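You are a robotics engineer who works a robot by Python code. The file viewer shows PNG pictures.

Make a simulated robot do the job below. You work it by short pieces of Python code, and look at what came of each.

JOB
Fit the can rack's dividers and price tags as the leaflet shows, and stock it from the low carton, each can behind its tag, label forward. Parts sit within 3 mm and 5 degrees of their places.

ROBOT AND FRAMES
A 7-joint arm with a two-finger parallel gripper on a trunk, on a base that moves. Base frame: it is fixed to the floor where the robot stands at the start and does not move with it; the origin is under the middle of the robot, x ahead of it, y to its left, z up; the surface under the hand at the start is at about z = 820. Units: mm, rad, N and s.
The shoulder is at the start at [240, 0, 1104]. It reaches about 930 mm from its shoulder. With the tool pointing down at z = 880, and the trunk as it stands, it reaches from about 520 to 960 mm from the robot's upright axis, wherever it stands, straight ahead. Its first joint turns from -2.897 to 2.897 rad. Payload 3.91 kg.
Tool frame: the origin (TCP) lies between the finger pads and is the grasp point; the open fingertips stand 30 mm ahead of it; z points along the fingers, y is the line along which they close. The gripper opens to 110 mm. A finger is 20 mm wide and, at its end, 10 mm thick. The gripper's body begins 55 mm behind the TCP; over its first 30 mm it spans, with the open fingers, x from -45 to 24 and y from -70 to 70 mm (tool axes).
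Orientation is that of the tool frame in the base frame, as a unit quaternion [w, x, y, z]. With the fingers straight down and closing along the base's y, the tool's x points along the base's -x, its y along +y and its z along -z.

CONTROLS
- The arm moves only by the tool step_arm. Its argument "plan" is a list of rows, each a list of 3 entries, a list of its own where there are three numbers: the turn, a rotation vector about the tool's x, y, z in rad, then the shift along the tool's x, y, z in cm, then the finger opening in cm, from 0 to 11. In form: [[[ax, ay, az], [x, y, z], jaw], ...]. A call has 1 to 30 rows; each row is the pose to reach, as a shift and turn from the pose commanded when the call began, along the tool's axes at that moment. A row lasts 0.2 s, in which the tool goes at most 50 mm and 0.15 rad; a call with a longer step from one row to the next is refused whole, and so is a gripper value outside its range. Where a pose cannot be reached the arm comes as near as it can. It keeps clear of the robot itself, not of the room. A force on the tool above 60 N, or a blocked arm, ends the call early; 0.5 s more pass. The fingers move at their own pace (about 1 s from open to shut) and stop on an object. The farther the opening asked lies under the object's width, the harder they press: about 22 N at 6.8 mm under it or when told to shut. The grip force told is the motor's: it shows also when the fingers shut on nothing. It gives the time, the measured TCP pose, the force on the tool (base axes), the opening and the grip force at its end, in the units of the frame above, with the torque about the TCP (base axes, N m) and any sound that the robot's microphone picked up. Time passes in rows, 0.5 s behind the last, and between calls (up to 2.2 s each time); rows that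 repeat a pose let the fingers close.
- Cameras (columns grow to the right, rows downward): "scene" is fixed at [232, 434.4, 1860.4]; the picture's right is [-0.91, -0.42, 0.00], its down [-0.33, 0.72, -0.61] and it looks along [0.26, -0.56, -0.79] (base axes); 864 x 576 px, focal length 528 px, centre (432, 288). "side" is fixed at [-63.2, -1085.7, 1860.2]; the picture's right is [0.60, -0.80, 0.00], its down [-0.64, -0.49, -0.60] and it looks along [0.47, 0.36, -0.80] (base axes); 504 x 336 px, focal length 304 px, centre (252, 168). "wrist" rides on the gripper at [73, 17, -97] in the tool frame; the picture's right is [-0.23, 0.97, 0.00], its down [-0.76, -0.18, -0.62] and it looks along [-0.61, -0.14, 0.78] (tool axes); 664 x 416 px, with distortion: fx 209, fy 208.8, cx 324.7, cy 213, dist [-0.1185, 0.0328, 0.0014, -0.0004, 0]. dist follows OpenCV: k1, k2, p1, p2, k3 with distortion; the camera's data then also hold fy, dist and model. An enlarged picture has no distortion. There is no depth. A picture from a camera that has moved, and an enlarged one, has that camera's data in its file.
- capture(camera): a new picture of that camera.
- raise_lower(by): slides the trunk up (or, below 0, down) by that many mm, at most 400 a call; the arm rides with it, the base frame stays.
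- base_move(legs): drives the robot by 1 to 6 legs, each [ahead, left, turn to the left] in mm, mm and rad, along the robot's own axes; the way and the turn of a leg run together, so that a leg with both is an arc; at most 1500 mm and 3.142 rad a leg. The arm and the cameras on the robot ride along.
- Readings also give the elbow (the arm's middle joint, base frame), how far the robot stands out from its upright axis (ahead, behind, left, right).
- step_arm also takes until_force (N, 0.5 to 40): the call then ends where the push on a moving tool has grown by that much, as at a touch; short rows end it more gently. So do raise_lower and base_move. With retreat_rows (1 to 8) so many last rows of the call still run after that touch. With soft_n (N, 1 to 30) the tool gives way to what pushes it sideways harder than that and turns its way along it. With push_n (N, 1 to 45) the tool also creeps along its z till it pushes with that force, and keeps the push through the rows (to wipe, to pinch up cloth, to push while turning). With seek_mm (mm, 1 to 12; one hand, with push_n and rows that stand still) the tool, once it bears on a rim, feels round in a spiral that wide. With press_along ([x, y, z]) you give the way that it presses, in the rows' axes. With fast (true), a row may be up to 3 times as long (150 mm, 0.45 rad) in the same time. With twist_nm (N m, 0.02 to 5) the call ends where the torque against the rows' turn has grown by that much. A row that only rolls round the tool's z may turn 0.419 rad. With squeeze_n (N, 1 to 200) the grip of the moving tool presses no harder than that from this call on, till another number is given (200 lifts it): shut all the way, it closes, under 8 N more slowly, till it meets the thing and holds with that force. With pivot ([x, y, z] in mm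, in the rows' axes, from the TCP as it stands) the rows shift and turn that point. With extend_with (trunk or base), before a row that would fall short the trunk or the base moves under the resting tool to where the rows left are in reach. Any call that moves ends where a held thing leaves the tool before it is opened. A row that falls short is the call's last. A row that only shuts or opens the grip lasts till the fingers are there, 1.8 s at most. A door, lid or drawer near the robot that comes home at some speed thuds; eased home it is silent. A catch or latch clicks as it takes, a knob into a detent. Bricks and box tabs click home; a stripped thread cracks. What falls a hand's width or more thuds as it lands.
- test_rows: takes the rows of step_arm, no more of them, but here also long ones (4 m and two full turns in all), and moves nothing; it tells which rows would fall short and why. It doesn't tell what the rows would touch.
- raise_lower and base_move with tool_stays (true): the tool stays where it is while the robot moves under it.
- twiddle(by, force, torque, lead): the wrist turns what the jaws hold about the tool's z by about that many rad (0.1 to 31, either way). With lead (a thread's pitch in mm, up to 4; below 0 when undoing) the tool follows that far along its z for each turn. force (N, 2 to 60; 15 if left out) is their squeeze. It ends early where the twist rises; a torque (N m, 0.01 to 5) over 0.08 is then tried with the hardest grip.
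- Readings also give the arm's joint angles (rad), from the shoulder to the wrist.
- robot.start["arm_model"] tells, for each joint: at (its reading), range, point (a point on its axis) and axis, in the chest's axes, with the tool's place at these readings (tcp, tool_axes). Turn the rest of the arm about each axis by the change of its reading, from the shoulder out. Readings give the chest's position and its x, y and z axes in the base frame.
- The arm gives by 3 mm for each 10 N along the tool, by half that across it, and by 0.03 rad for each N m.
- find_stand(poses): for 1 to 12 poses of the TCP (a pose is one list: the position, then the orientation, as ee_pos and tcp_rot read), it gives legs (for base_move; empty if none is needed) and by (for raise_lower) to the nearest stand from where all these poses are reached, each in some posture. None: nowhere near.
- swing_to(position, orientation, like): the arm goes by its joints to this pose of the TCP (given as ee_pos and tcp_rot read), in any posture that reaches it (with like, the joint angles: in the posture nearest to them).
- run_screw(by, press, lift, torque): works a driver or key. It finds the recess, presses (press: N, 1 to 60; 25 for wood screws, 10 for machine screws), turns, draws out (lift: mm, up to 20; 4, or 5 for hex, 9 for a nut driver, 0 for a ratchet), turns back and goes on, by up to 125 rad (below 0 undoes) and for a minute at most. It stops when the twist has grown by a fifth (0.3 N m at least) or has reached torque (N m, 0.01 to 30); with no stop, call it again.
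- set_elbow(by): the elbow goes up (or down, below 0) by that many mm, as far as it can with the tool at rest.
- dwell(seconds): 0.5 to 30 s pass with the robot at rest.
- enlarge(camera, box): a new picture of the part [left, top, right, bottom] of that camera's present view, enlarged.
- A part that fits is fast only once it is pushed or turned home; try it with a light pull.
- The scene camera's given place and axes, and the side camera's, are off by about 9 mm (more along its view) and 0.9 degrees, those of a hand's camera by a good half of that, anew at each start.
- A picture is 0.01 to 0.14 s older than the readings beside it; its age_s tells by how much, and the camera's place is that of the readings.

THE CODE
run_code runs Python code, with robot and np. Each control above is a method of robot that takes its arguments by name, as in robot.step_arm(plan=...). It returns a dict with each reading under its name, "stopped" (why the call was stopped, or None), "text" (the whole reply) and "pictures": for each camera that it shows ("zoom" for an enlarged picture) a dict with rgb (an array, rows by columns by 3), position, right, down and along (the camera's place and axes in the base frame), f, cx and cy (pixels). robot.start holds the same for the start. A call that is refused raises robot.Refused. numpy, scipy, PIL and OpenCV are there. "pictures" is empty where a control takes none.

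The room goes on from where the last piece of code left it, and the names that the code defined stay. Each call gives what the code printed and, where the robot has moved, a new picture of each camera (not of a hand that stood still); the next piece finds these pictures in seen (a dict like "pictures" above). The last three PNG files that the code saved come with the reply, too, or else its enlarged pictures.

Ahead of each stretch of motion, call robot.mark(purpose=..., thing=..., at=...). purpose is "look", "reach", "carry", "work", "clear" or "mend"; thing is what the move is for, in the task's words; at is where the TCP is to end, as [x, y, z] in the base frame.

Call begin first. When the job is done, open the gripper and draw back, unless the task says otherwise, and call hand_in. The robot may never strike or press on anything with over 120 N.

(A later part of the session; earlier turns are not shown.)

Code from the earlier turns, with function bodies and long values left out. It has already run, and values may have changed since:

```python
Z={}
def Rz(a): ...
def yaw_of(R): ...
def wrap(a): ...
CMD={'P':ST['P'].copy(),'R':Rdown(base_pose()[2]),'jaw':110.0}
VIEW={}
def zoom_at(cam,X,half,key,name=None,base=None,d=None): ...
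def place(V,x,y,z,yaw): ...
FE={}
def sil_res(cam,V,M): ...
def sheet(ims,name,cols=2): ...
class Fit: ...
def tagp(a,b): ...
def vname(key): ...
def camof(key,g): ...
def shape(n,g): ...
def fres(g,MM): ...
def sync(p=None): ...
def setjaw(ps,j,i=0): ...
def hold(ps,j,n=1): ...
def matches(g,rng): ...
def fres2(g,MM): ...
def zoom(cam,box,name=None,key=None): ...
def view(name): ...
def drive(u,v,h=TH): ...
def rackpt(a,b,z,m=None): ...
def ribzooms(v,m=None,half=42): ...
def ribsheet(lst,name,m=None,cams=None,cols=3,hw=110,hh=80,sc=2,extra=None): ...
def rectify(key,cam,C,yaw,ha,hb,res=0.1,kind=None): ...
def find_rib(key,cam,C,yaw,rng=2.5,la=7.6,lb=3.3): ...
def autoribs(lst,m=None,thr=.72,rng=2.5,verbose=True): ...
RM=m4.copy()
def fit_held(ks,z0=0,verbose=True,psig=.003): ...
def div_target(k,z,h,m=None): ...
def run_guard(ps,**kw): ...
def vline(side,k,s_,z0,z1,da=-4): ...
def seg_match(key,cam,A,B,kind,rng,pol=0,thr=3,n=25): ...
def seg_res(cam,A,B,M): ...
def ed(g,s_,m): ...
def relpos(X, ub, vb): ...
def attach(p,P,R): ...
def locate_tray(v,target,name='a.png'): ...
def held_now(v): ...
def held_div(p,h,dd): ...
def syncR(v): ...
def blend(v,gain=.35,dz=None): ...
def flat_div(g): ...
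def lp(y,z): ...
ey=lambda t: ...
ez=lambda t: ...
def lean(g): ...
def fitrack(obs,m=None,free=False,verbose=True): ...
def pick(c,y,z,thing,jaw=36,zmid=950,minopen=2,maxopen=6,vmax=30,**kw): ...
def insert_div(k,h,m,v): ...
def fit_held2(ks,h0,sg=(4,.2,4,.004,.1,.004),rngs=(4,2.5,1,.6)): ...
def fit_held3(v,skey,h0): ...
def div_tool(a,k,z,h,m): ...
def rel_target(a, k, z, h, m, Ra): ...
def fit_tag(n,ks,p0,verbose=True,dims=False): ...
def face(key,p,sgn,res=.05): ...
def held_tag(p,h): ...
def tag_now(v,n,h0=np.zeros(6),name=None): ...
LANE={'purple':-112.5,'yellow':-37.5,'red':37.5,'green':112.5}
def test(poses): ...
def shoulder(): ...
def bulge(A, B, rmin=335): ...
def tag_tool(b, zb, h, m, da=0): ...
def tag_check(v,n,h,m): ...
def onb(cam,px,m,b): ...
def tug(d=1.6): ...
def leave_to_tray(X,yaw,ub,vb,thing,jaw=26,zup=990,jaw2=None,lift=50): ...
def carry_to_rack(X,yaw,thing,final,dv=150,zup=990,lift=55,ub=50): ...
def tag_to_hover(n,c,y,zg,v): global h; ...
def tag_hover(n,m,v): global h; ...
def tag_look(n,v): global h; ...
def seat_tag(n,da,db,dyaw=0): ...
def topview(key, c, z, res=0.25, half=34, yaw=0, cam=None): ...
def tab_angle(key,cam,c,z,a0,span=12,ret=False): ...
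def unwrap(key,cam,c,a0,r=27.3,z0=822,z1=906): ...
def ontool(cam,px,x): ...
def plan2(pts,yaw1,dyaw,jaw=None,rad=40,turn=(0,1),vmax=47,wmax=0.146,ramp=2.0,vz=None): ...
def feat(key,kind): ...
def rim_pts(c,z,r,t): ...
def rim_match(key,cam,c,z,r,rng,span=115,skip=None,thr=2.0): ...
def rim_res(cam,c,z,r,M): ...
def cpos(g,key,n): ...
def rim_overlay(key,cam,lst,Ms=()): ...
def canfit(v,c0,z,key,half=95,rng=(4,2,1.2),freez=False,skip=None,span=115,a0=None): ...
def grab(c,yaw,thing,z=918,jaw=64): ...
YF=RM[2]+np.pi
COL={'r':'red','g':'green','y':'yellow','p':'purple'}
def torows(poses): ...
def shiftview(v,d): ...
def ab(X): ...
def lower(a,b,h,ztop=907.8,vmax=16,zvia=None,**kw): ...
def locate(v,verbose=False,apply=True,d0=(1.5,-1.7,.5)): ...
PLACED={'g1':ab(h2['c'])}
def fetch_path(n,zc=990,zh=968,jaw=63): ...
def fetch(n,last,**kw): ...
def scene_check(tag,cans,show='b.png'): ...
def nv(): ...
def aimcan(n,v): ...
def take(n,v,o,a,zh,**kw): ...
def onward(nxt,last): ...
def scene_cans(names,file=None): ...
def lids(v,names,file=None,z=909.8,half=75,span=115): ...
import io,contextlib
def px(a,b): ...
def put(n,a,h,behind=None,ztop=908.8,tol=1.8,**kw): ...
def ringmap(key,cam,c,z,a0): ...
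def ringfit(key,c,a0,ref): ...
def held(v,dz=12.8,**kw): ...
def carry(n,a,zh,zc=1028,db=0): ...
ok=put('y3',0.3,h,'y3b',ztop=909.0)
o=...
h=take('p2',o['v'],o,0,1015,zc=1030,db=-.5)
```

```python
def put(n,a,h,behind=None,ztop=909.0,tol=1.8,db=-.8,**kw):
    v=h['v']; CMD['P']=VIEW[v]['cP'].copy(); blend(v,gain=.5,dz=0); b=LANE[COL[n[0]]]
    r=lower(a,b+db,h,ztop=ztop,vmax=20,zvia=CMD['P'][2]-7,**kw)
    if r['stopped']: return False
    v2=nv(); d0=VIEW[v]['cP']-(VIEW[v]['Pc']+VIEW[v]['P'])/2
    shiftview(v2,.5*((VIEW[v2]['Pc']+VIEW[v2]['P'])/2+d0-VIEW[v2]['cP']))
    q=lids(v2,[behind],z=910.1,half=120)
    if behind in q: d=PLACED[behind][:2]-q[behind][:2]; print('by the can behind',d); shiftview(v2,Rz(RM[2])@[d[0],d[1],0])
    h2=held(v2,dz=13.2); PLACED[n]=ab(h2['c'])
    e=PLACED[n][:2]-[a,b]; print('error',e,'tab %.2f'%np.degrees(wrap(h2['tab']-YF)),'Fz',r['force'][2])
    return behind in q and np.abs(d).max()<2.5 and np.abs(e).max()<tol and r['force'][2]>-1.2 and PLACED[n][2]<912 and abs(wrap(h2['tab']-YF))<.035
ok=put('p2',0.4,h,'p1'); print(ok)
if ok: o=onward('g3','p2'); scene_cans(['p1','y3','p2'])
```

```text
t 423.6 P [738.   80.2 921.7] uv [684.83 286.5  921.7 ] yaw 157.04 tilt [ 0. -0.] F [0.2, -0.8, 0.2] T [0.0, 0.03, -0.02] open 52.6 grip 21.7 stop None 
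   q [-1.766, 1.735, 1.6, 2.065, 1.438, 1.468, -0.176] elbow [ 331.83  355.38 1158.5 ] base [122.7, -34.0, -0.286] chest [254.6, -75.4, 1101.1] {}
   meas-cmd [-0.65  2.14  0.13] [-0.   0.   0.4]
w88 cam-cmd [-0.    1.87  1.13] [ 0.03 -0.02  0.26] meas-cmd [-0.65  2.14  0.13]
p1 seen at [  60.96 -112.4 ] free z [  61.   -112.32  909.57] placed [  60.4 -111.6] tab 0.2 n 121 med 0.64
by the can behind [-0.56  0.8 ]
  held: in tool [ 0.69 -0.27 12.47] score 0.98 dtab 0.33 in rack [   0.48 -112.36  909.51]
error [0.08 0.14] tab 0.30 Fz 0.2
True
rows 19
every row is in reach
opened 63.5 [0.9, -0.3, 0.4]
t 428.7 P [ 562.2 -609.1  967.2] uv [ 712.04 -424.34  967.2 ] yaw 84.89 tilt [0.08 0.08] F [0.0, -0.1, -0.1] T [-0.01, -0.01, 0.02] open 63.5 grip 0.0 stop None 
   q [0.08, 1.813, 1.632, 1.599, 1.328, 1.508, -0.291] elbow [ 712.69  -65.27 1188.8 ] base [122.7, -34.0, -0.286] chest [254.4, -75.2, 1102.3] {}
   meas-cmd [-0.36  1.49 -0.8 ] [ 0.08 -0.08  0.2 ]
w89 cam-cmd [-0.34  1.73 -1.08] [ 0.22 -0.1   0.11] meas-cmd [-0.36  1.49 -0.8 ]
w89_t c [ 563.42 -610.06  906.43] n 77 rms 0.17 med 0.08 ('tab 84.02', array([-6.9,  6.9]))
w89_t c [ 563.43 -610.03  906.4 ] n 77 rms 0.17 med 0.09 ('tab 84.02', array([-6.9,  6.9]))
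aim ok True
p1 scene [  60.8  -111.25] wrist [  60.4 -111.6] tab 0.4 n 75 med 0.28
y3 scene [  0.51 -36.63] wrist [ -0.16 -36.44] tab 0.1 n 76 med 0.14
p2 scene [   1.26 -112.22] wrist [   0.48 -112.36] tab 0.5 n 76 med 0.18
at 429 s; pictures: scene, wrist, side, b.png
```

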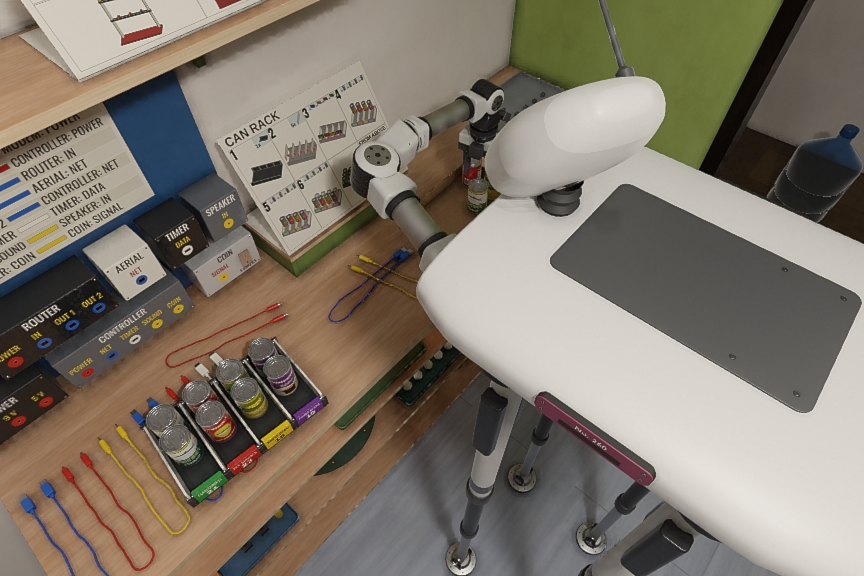

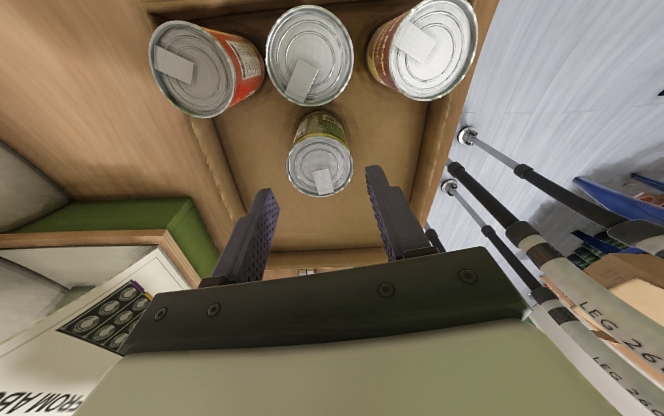

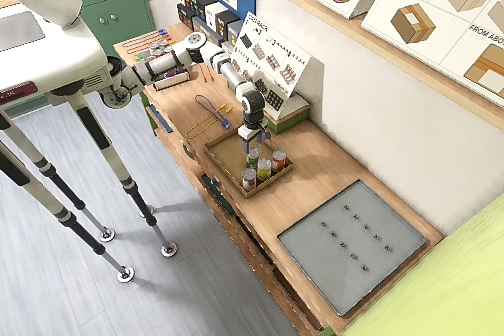

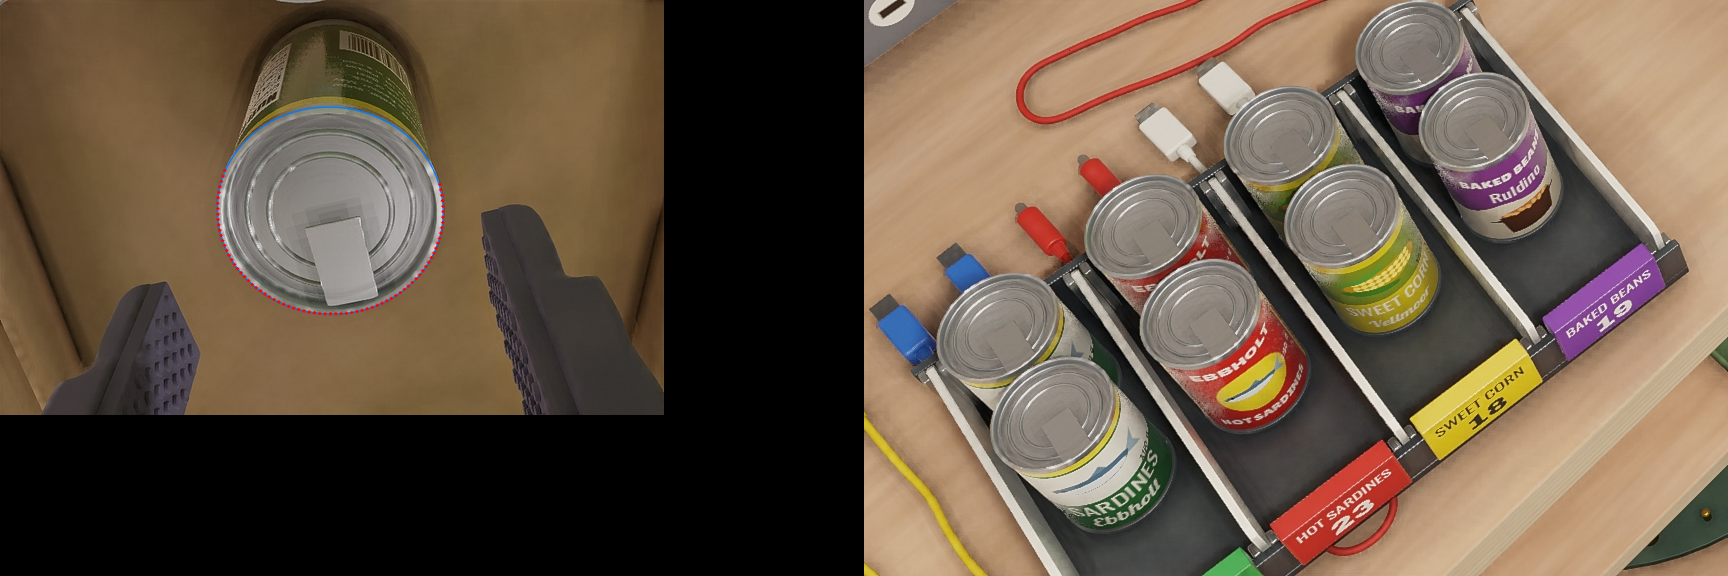

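```python
_locate_ribs=locate
MID=['g2','r2','y3','p2']
def locate(v,apply=False,d0=(1.3,-1.6,.1),**kw):
    shiftview(v,(VIEW[v]['Pc']+VIEW[v]['P'])/2+d0-VIEW[v]['cP']); b=ab(VIEW[v]['cP'])[1]
    names=[n for n in MID if abs(PLACED[n][1]-b)<90]; obs=[]
    for n in names:
        key=v+'_l'+n; X=rackpt(PLACED[n][0],PLACED[n][1],910.1); zoom_at('wrist',X,75,key,base=Z[v]); Z[key]['position']=Z[v]['position'].copy()
        with contextlib.redirect_stdout(io.StringIO()): o_=canfit('',X[:2],910.1,key,rng=(3,1.5,.8),freez=True)
        obs.append(X-o_['c']); print('  ',n,obs[-1],o_['n'],'%.2f'%o_['med'])
    d=np.mean(obs,0); shiftview(v,d); VIEW[v]['L']=[]
    print(v,'hand',VIEW[v]['cP'],'-cmd',VIEW[v]['cP']-CMD['P'],'-meas',VIEW[v]['cP']-(VIEW[v]['Pc']+VIEW[v]['P'])/2); return RM
_ribsheet=ribsheet
def ribsheet(L,*a,**k):
    if L: _ribsheet(L,*a,**k)
h=take('g3',o['v'],o,-58,1015,zc=1030,db=-.5)
```

```text
t 430.8 P [ 562.8 -609.1  917.9] uv [ 712.62 -424.17  917.9 ] yaw 83.84 tilt [-0.08  0.09] F [0.0, 0.5, 0.1] T [0.02, 0.01, 0.04] open 52.2 grip 21.7 stop None 
   q [0.084, 1.752, 1.695, 1.614, 1.393, 1.443, -0.286] elbow [ 718.97  -65.71 1163.4 ] base [122.8, -34.0, -0.286] chest [254.5, -75.1, 1102.3] {}
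   meas-cmd [-0.63  0.93 -1.3 ] [ 0.09  0.08 -0.18]
w90 cam-cmd [ 1.11  1.32 -1.05] [ 0.15 -0.14 -0.24] meas-cmd [-0.63  0.93 -1.3 ]
  held: in tool [ 0.24 -0.28 12.27] score 0.92 dtab 0.63 in rack [ 108.47 -815.42  906.93]
rows 25
every row is in reach
t 436.2 P [ 773.2  310.4 1011.5] uv [ 653.2   517.22 1011.5 ] yaw 157.04 tilt [-0.31  0.18] F [0.8, 0.7, -1.4] T [0.01, 0.02, 0.01] open 52.2 grip 22.3 stop None 
   q [-1.756, 1.747, 1.48, 1.365, 1.419, 1.7, 0.487] elbow [ 336.48  352.38 1167.4 ] base [122.7, -34.0, -0.286] chest [256.0, -75.3, 1102.2] {}
   meas-cmd [-0.66  2.16 -3.5 ] [0.18 0.31 0.11]
w91 cam-cmd [-0.52  1.87 -2.54] [ 0.22  0.36 -0.09] meas-cmd [-0.66  2.16 -3.5 ]
   g2 [-0.04  0.36  1.17] 120 0.09
   r2 [0.24 0.26 1.32] 77 0.11
w91 hand [ 774.67  308.96 1013.33] -cmd [ 0.82  0.72 -1.67] -meas [ 1.4  -1.29  1.35]
  held: in tool [ 0.34 -0.25 12.15] score 0.99 dtab 0.45 in rack [ -57.28  113.25 1001.18]
at 436 s; pictures: scene, wrist, side, b.png
```

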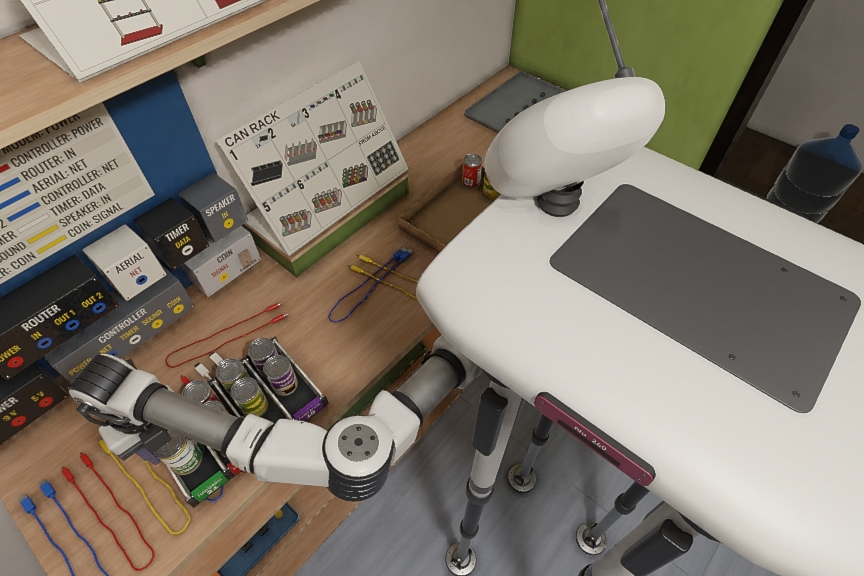

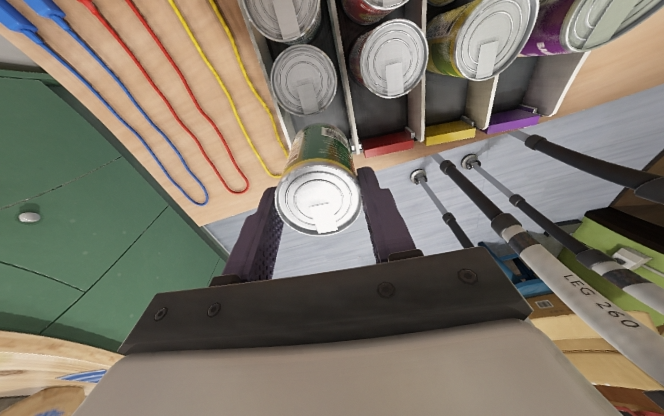

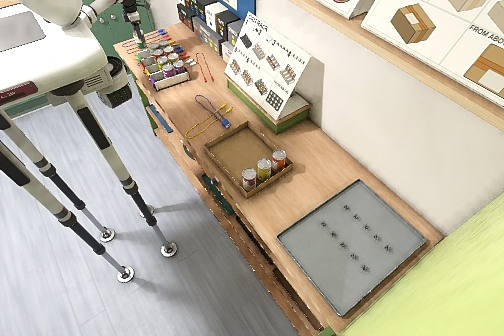

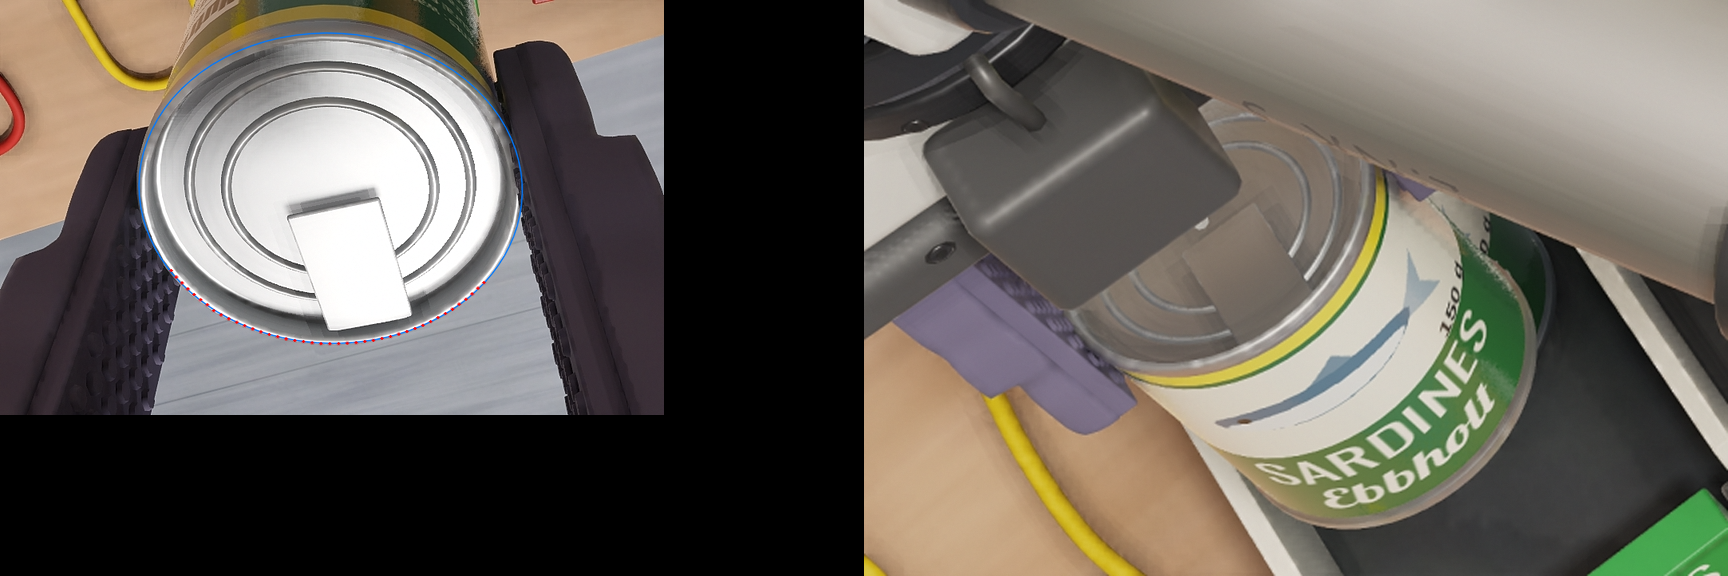

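```python
blend(h['v'],gain=.5,dz=0)
ok=put('g3',-58.0,h,'g2',db=-.5); print(ok)
if ok: o=onward('r4','g3'); scene_cans(['g2','g3'])
```

```text
t 438.3 P [773.2 308.7 921.7] uv [653.68 515.59 921.7 ] yaw 156.57 tilt [ 0.22 -0.05] F [-0.3, -0.4, 1.7] T [0.0, 0.06, 0.04] open 52.2 grip 22.2 stop None 
   q [-1.778, 1.63, 1.574, 1.429, 1.511, 1.571, 0.469] elbow [ 326.44  360.56 1125.6 ] base [122.8, -34.0, -0.286] chest [255.7, -75.5, 1102.3] {}
   meas-cmd [-0.25  0.55  0.55] [-0.05 -0.22  0.08]
w92 cam-cmd [-0.47  1.5   1.35] [ 0.08 -0.25  0.  ] meas-cmd [-0.25  0.55  0.55]
g2 seen at [  1.47 113.11] free z [  1.48 113.13 910.  ] placed [  1.43 112.56] tab -0.1 n 121 med 0.11
by the can behind [-0.04 -0.55]
  held: in tool [ 0.25 -0.3  12.3 ] score 0.98 dtab 0.45 in rack [-57.56 111.62 910.  ]
error [ 0.44 -0.88] tab 0.00 Fz 1.7
True
rows 27
every row is in reach
opened 63.2 [-0.3, -0.7, -0.4]
t 445.0 P [ 617.7 -702.4  970.8] uv [ 791.76 -498.04  970.8 ] yaw -45.03 tilt [ 0.34 -0.39] F [-0.2, 0.2, -1.1] T [-0.04, 0.0, 0.0] open 63.2 grip 0.1 stop None 
   q [0.333, 1.698, 1.567, 1.052, 1.468, 1.632, 2.251] elbow [ 690.2  -154.12 1145.9 ] base [122.8, -34.0, -0.286] chest [255.7, -75.5, 1102.4] {}
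   meas-cmd [0.71 0.28 2.8 ] [-0.39 -0.33  0.28]
w93 cam-cmd [ 1.35 -0.28  2.82] [-0.44 -0.19  0.06] meas-cmd [0.71 0.28 2.8 ]
w93_t c [ 616.13 -702.26  902.87] n 77 rms 0.52 med 0.35 ('tab -45.54', array([-7. ,  6.9]))
w93_t c [ 616.17 -702.31  902.78] n 77 rms 0.51 med 0.38 ('tab -45.54', array([-7. ,  6.9]))
aim ok True
g2 scene [  2.06 112.53] wrist [  1.43 112.56] tab -0.4 n 76 med 0.21
g3 scene [-56.36 111.52] wrist [-57.56 111.62] tab -0.2 n 77 med 0.16
at 445 s; pictures: scene, wrist, side, b.png
```

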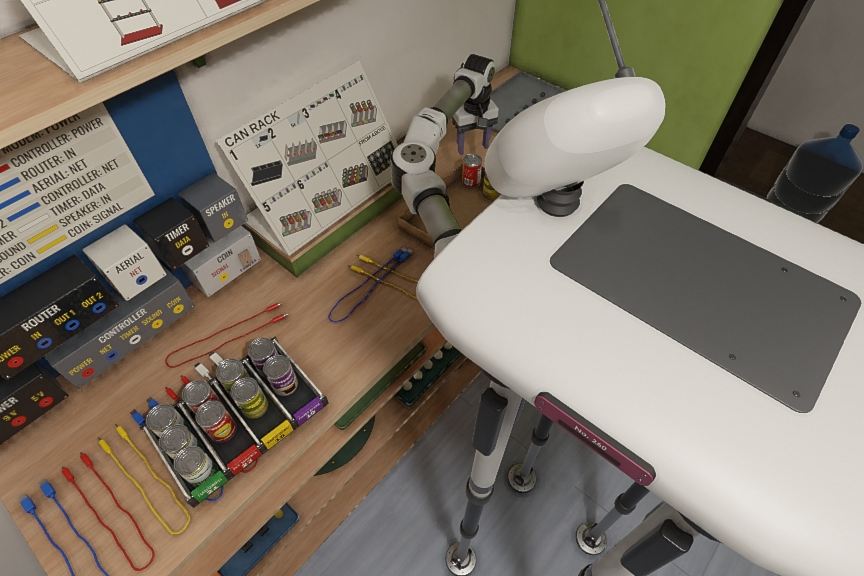

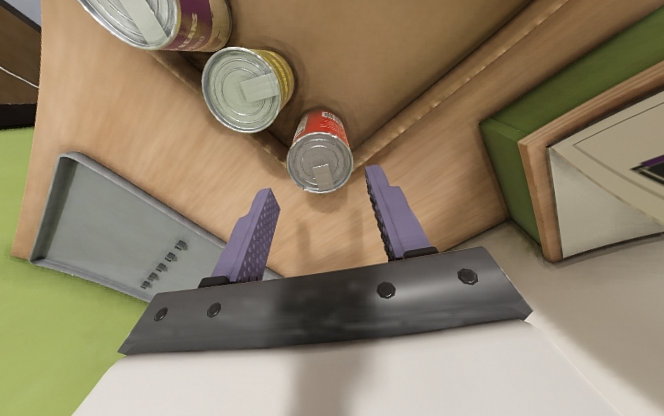

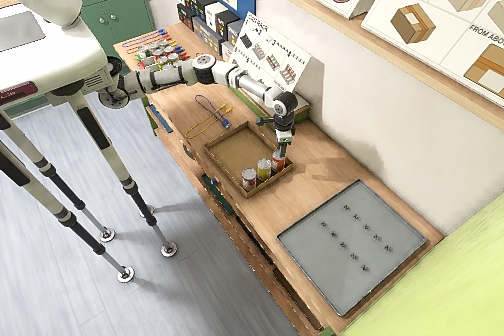

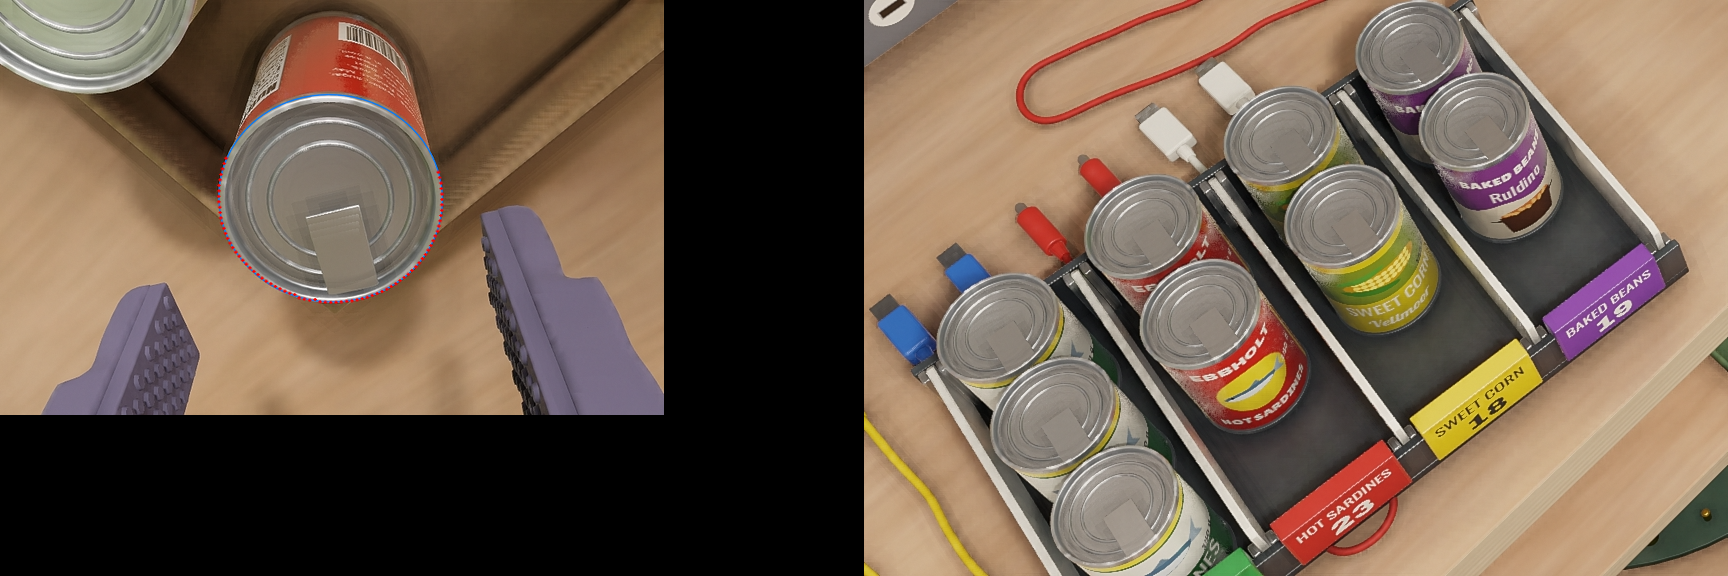

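```python
blend(o['v'],gain=.4,dz=0)
h=take('r4',o['v'],o,-58.5,1015,zc=1030,db=-.5)
if h:
    v=h['v']; q=lids(v,['g2','r2','y3','g3'],z=910.1)
    ims=[]
    for k in(4,3,2,1,0):
        key=f'{v}_f{k}'; X=rackpt(-87,(k-2)*75,852.3); zoom_at('wrist',X,50,key,base=Z[v]); Z[key]['position']=Z[v]['position'].copy()
        I=topview(key,X,852.3,res=.08,half=14,yaw=RM[2]); I=np.clip(I.astype(float)*1.3,0,255).astype(np.uint8)
        for a in(-84.3,-91.3): I[int(round((-87+14-a)/.08)),::4]=(255,0,0)
        for bb in(-4.38,4.38): I[::4,int(round((14-bb)/.08))]=(0,255,0)
        ims.append(I)
    sheet(ims,'a.png',5)
```

```text
t 447.1 P [ 618.2 -701.9  918.7] uv [ 792.09 -497.42  918.7 ] yaw -45.64 tilt [0.09 0.21] F [0.7, 0.3, 0.1] T [0.0, 0.0, 0.01] open 52.2 grip 22.2 stop None 
   q [0.328, 1.628, 1.607, 1.066, 1.501, 1.569, 2.253] elbow [ 693.81 -151.17 1124.3 ] base [122.7, -34.0, -0.286] chest [255.8, -75.4, 1102.3] {}
   meas-cmd [2.03 0.41 3.12] [ 0.21 -0.09 -0.11]
w94 cam-cmd [ 0.79 -0.82  1.65] [ 0.04  0.04 -0.15] meas-cmd [2.03 0.41 3.12]
  held: in tool [ 0.47 -0.26 12.47] score 0.91 dtab 0.34 in rack [ 192.24 -879.61  903.11]
rows 27
every row is in reach
t 453.0 P [ 742.7  241.5 1019.5] uv [ 643.53  442.49 1019.5 ] yaw 156.93 tilt [0.16 0.2 ] F [0.3, -0.3, -1.3] T [0.0, -0.01, 0.0] open 52.2 grip 21.9 stop None 
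   q [-1.862, 1.74, 1.417, 1.67, 1.388, 1.702, 0.279] elbow [ 296.57  348.38 1170.  ] base [122.7, -34.0, -0.286] chest [254.4, -75.9, 1103.3] {}
   meas-cmd [-1.32  2.07  4.5 ] [ 0.2  -0.16 -0.01]
w95 cam-cmd [-0.29  1.78  3.67] [ 0.21 -0.18 -0.02] meas-cmd [-1.32  2.07  4.5 ]
   g2 [-0.4   0.72  0.39] 75 0.18
   r2 [-0.34  0.6   0.5 ] 120 0.09
   y3 [-0.13  1.07  0.81] 76 0.12
w95 hand [ 744.22  240.56 1019.75] -cmd [0.2  1.13 4.75] -meas [ 1.01 -0.8   0.66]
  held: in tool [ 0.66 -0.25 12.23] score 0.98 dtab 0.37 in rack [ -58.08   38.42 1007.52]
g2 seen at [  2.09 111.85] free z [  2.07 112.1  909.7 ] placed [  1.43 112.56] tab -0.6 n 74 med 0.28
r2 seen at [ 1.03 38.19] free z [  1.03  38.25 909.47] placed [ 0.52 38.72] tab 0.7 n 120 med 0.35
y3 seen at [  0.37 -36.95] free z [  0.3  -37.39 909.04] placed [ -0.16 -36.44] tab 0.3 n 75 med 0.40
g3 seen at [-57.18 111.88] free z [-57.11 111.77 910.27] placed [-57.56 111.62] tab -0.0 n 76 med 0.12
at 453 s; pictures: scene, wrist, side, b.png, a.png
```

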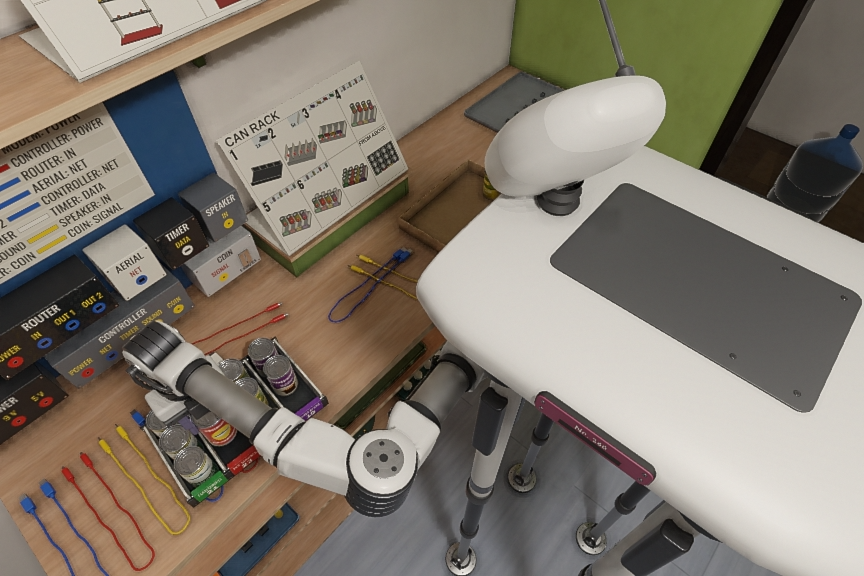

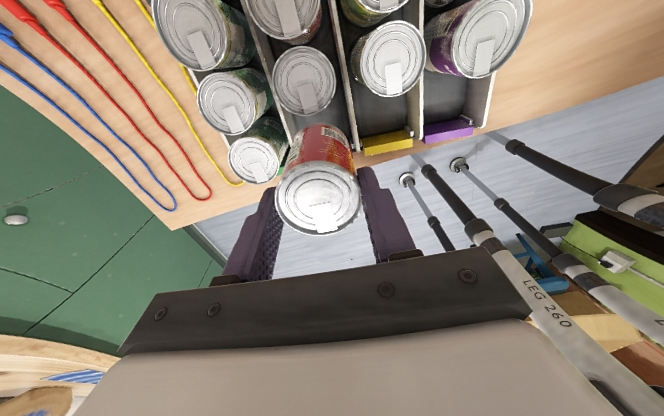

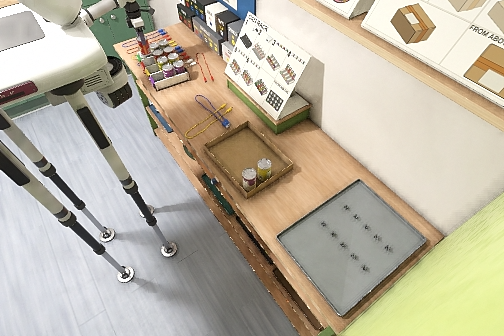

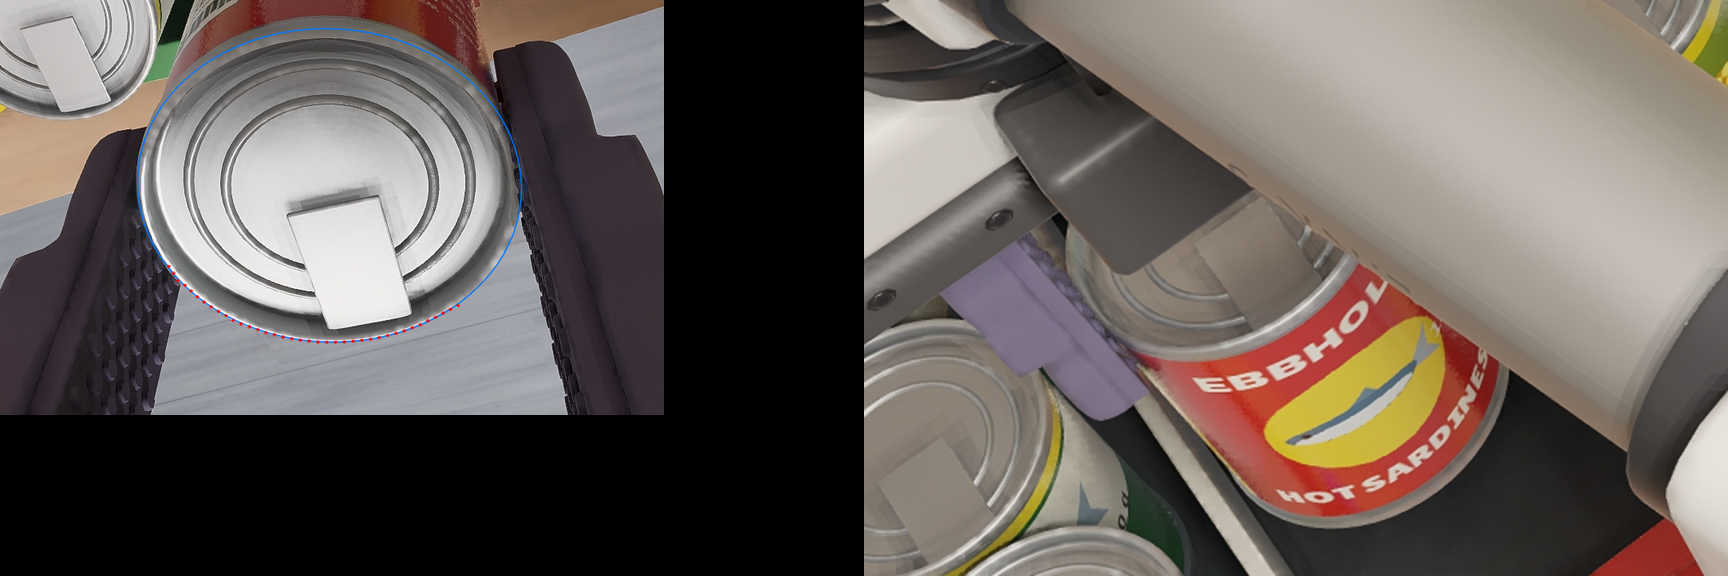

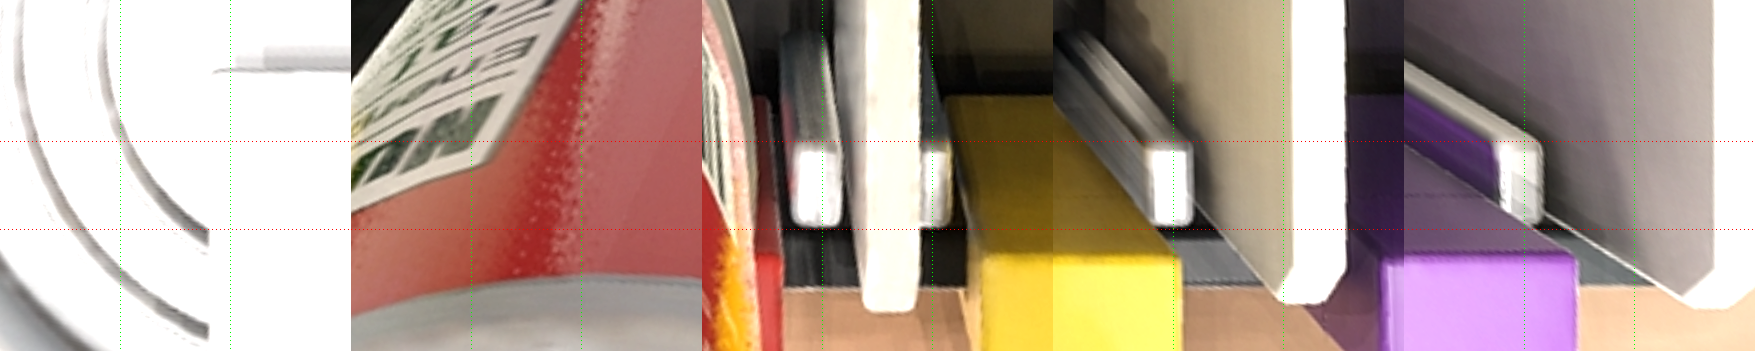

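```python
_lids=lids
def lids(v,names,*a,**k):
    for n in names:
        for kk in [kk for kk in FE if kk[0]==v+'_l'+n]: FE.pop(kk)
    return _lids(v,names,*a,**k)
q=lids(h['v'],['g2','r2','y3'],z=910.1)
PLACED['g3'][:2]=[-57.3,111.7]
ok=put('r4',-58.5,h,'r2',db=-.5); print(ok)
if ok: o=onward('y4','r4'); scene_cans(['r2','g3','r4'])
```

```text
g2 seen at [  1.49 112.81] free z [  1.49 112.69 910.3 ] placed [  1.43 112.56] tab -0.6 n 75 med 0.17
r2 seen at [ 0.49 38.91] free z [  0.49  38.91 910.14] placed [ 0.52 38.72] tab 0.6 n 119 med 0.10
y3 seen at [ -0.18 -36.63] free z [ -0.2  -36.74 909.83] placed [ -0.16 -36.44] tab 0.2 n 76 med 0.13
t 455.1 P [743.5 238.9 922.1] uv [645.03 440.23 922.1 ] yaw 156.46 tilt [0.14 0.09] F [-0.4, 0.0, 0.7] T [-0.04, 0.05, 0.01] open 52.2 grip 22.4 stop None 
   q [-1.873, 1.623, 1.557, 1.728, 1.518, 1.576, 0.265] elbow [ 292.83  351.86 1123.7 ] base [122.7, -34.0, -0.286] chest [254.2, -75.9, 1103.3] {}
   meas-cmd [ 0.19 -0.56  0.87] [ 0.09 -0.14 -0.11]
w96 cam-cmd [-0.8  -0.15  2.34] [ 0.08 -0.19 -0.14] meas-cmd [ 0.19 -0.56  0.87]
r2 seen at [ 0.31 38.91] free z [  0.32  38.92 910.04] placed [ 0.52 38.72] tab 0.4 n 121 med 0.11
by the can behind [ 0.21 -0.19]
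  held: in tool [ 0.62 -0.26 12.28] score 0.97 dtab 0.37 in rack [-57.75  36.45 910.08]
error [ 0.75 -1.05] tab -0.14 Fz 0.7
True
rows 24
every row is in reach
opened 63.3 [-0.4, -0.4, 0.1]
t 461.2 P [ 544.4 -683.7  967.9] uv [ 716.16 -500.93  967.9 ] yaw 43.94 tilt [ 0.15 -0.06] F [0.6, 0.0, 0.3] T [0.02, 0.01, 0.0] open 63.3 grip 0.0 stop None 
   q [0.304, 1.756, 1.627, 1.304, 1.379, 1.566, 0.485] elbow [ 693.06 -139.5  1167.4 ] base [122.7, -34.0, -0.286] chest [254.2, -75.9, 1103.2] {}
   meas-cmd [ 0.95 -0.61 -0.1 ] [-0.06 -0.15  0.16]
w97 cam-cmd [ 1.93 -1.21 -1.02] [-0.09 -0.21 -0.08] meas-cmd [ 0.95 -0.61 -0.1 ]
w97_t c [ 543.24 -681.03  906.17] n 77 rms 0.14 med 0.10 ('tab 43.65', array([-6.9,  7. ]))
w97_t c [ 543.29 -681.01  906.09] n 77 rms 0.16 med 0.10 ('tab 43.59', array([-6.9,  7. ]))
aim ok True
r2 scene [ 1.12 38.85] wrist [ 0.52 38.72] tab 0.4 n 76 med 0.19
g3 scene [-56.35 111.53] wrist [-57.3 111.7] tab -0.2 n 77 med 0.19
r4 scene [-56.9   36.77] wrist [-57.75  36.45] tab 0.0 n 77 med 0.17
at 461 s; pictures: scene, wrist, side, b.png
```

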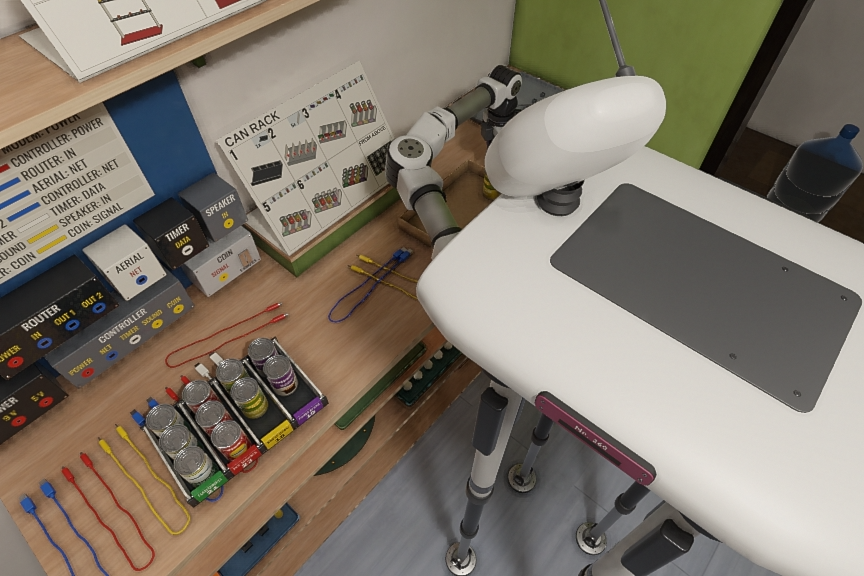

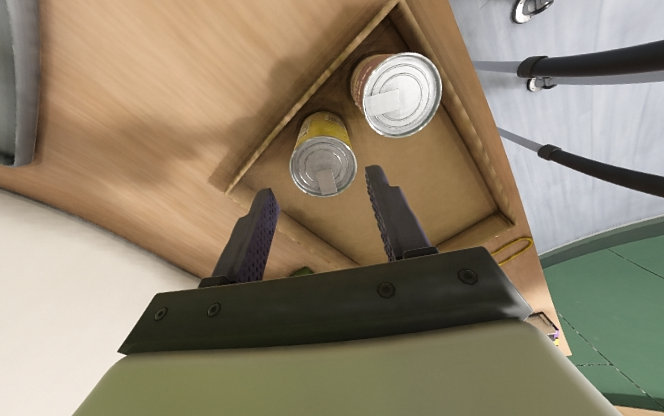

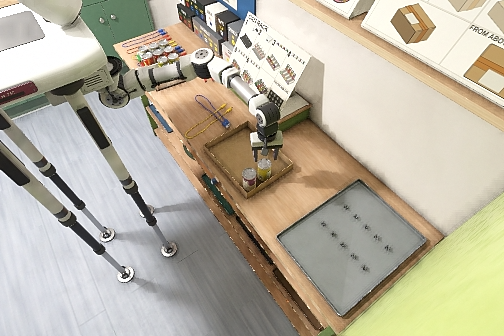

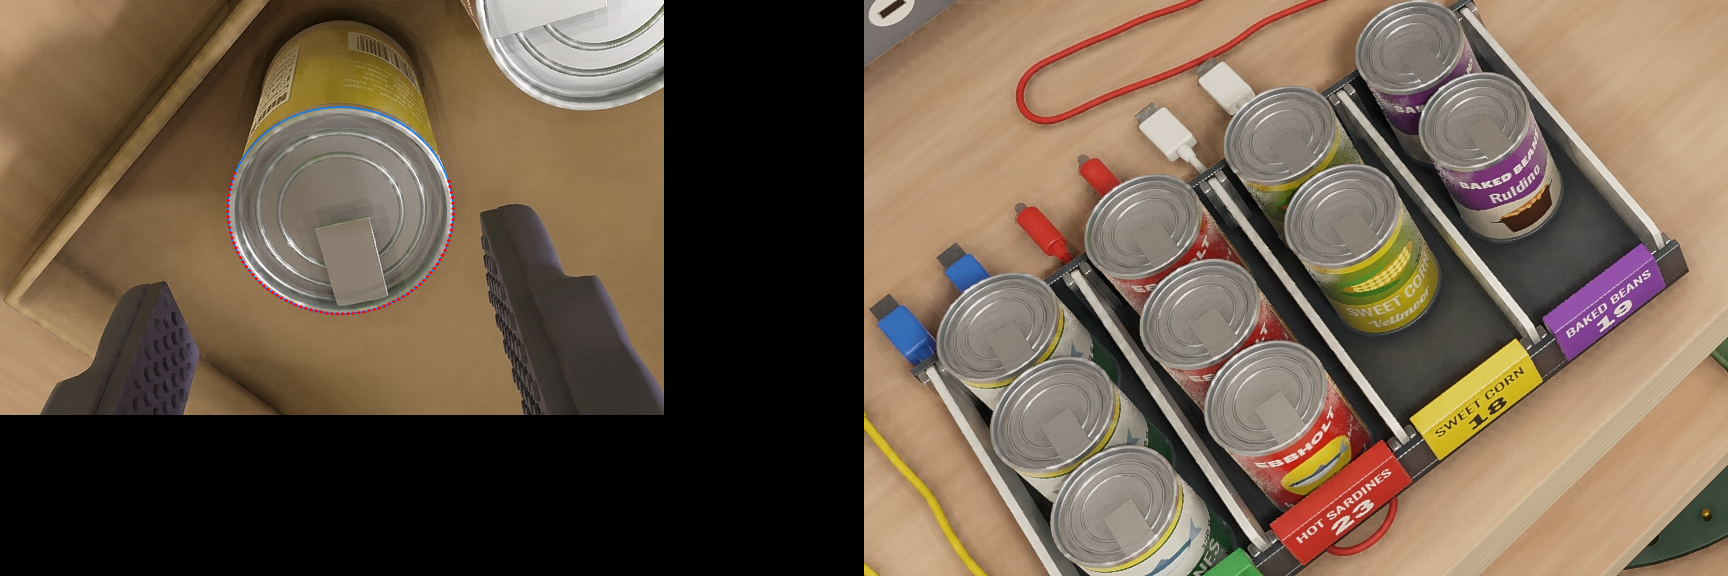

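```python
h=take('y4',o['v'],o,-58.5,1014,zc=1030,db=-.5)
if h: q=lids(h['v'],['r4','g3'],z=910.1)
```

```text
t 463.3 P [ 544.1 -682.8  918.9] uv [ 715.62 -500.15  918.9 ] yaw 43.94 tilt [0.11 0.04] F [0.4, 0.5, 0.2] T [-0.01, 0.03, 0.06] open 52.3 grip 22.2 stop None 
   q [0.298, 1.695, 1.674, 1.328, 1.428, 1.501, 0.469] elbow [ 695.41 -139.33 1143.9 ] base [122.7, -34.0, -0.286] chest [254.3, -75.9, 1103.1] {}
   meas-cmd [ 0.81 -1.79  0.01] [ 0.04 -0.11  0.36]
w98 cam-cmd [ 0.4  -1.91 -0.8 ] [-0.17 -0.09  0.22] meas-cmd [ 0.81 -1.79  0.01]
  held: in tool [-0.68 -0.32 13.34] score 0.88 dtab -0.11 in rack [ 117.98 -888.04  905.55]
rows 23
every row is in reach
t 468.5 P [ 712.1  169.8 1014.9] uv [ 634.55  365.05 1014.9 ] yaw 157.04 tilt [-0.29 -0.29] F [-0.3, 0.6, -1.7] T [0.04, 0.02, -0.03] open 52.3 grip 22.4 stop None 
   q [-1.92, 1.749, 1.391, 1.923, 1.335, 1.677, 0.079] elbow [ 278.92  343.88 1171.5 ] base [122.7, -34.0, -0.286] chest [254.3, -75.9, 1103.8] {}
   meas-cmd [-2.54 -0.63  0.9 ] [-0.29  0.29  0.11]
w99 cam-cmd [-1.15 -0.09  0.8 ] [-0.12  0.18  0.  ] meas-cmd [-2.54 -0.63  0.9 ]
   r2 [-0.21  0.6  -0.14] 76 0.11
   y3 [0.11 1.06 0.08] 119 0.08
   p2 [0.09 0.81 0.57] 77 0.21
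w99 hand [ 714.09  169.29 1015.12] -cmd [-0.55 -1.14  1.12] -meas [ 1.3  -0.78  0.27]
  held: in tool [-0.61 -0.29 13.3 ] score 0.98 dtab -0.28 in rack [ -59.2   -39.02 1001.82]
r4 seen at [-57.65  37.23] free z [-57.53  37.07 910.37] placed [-57.75  36.45] tab -0.2 n 76 med 0.09
g3 seen at [-56.98 112.53] free z [-57.19 113.02 909.62] placed [-57.3 111.7] tab -0.0 n 76 med 0.11
at 468 s; pictures: scene, wrist, side, b.png
```

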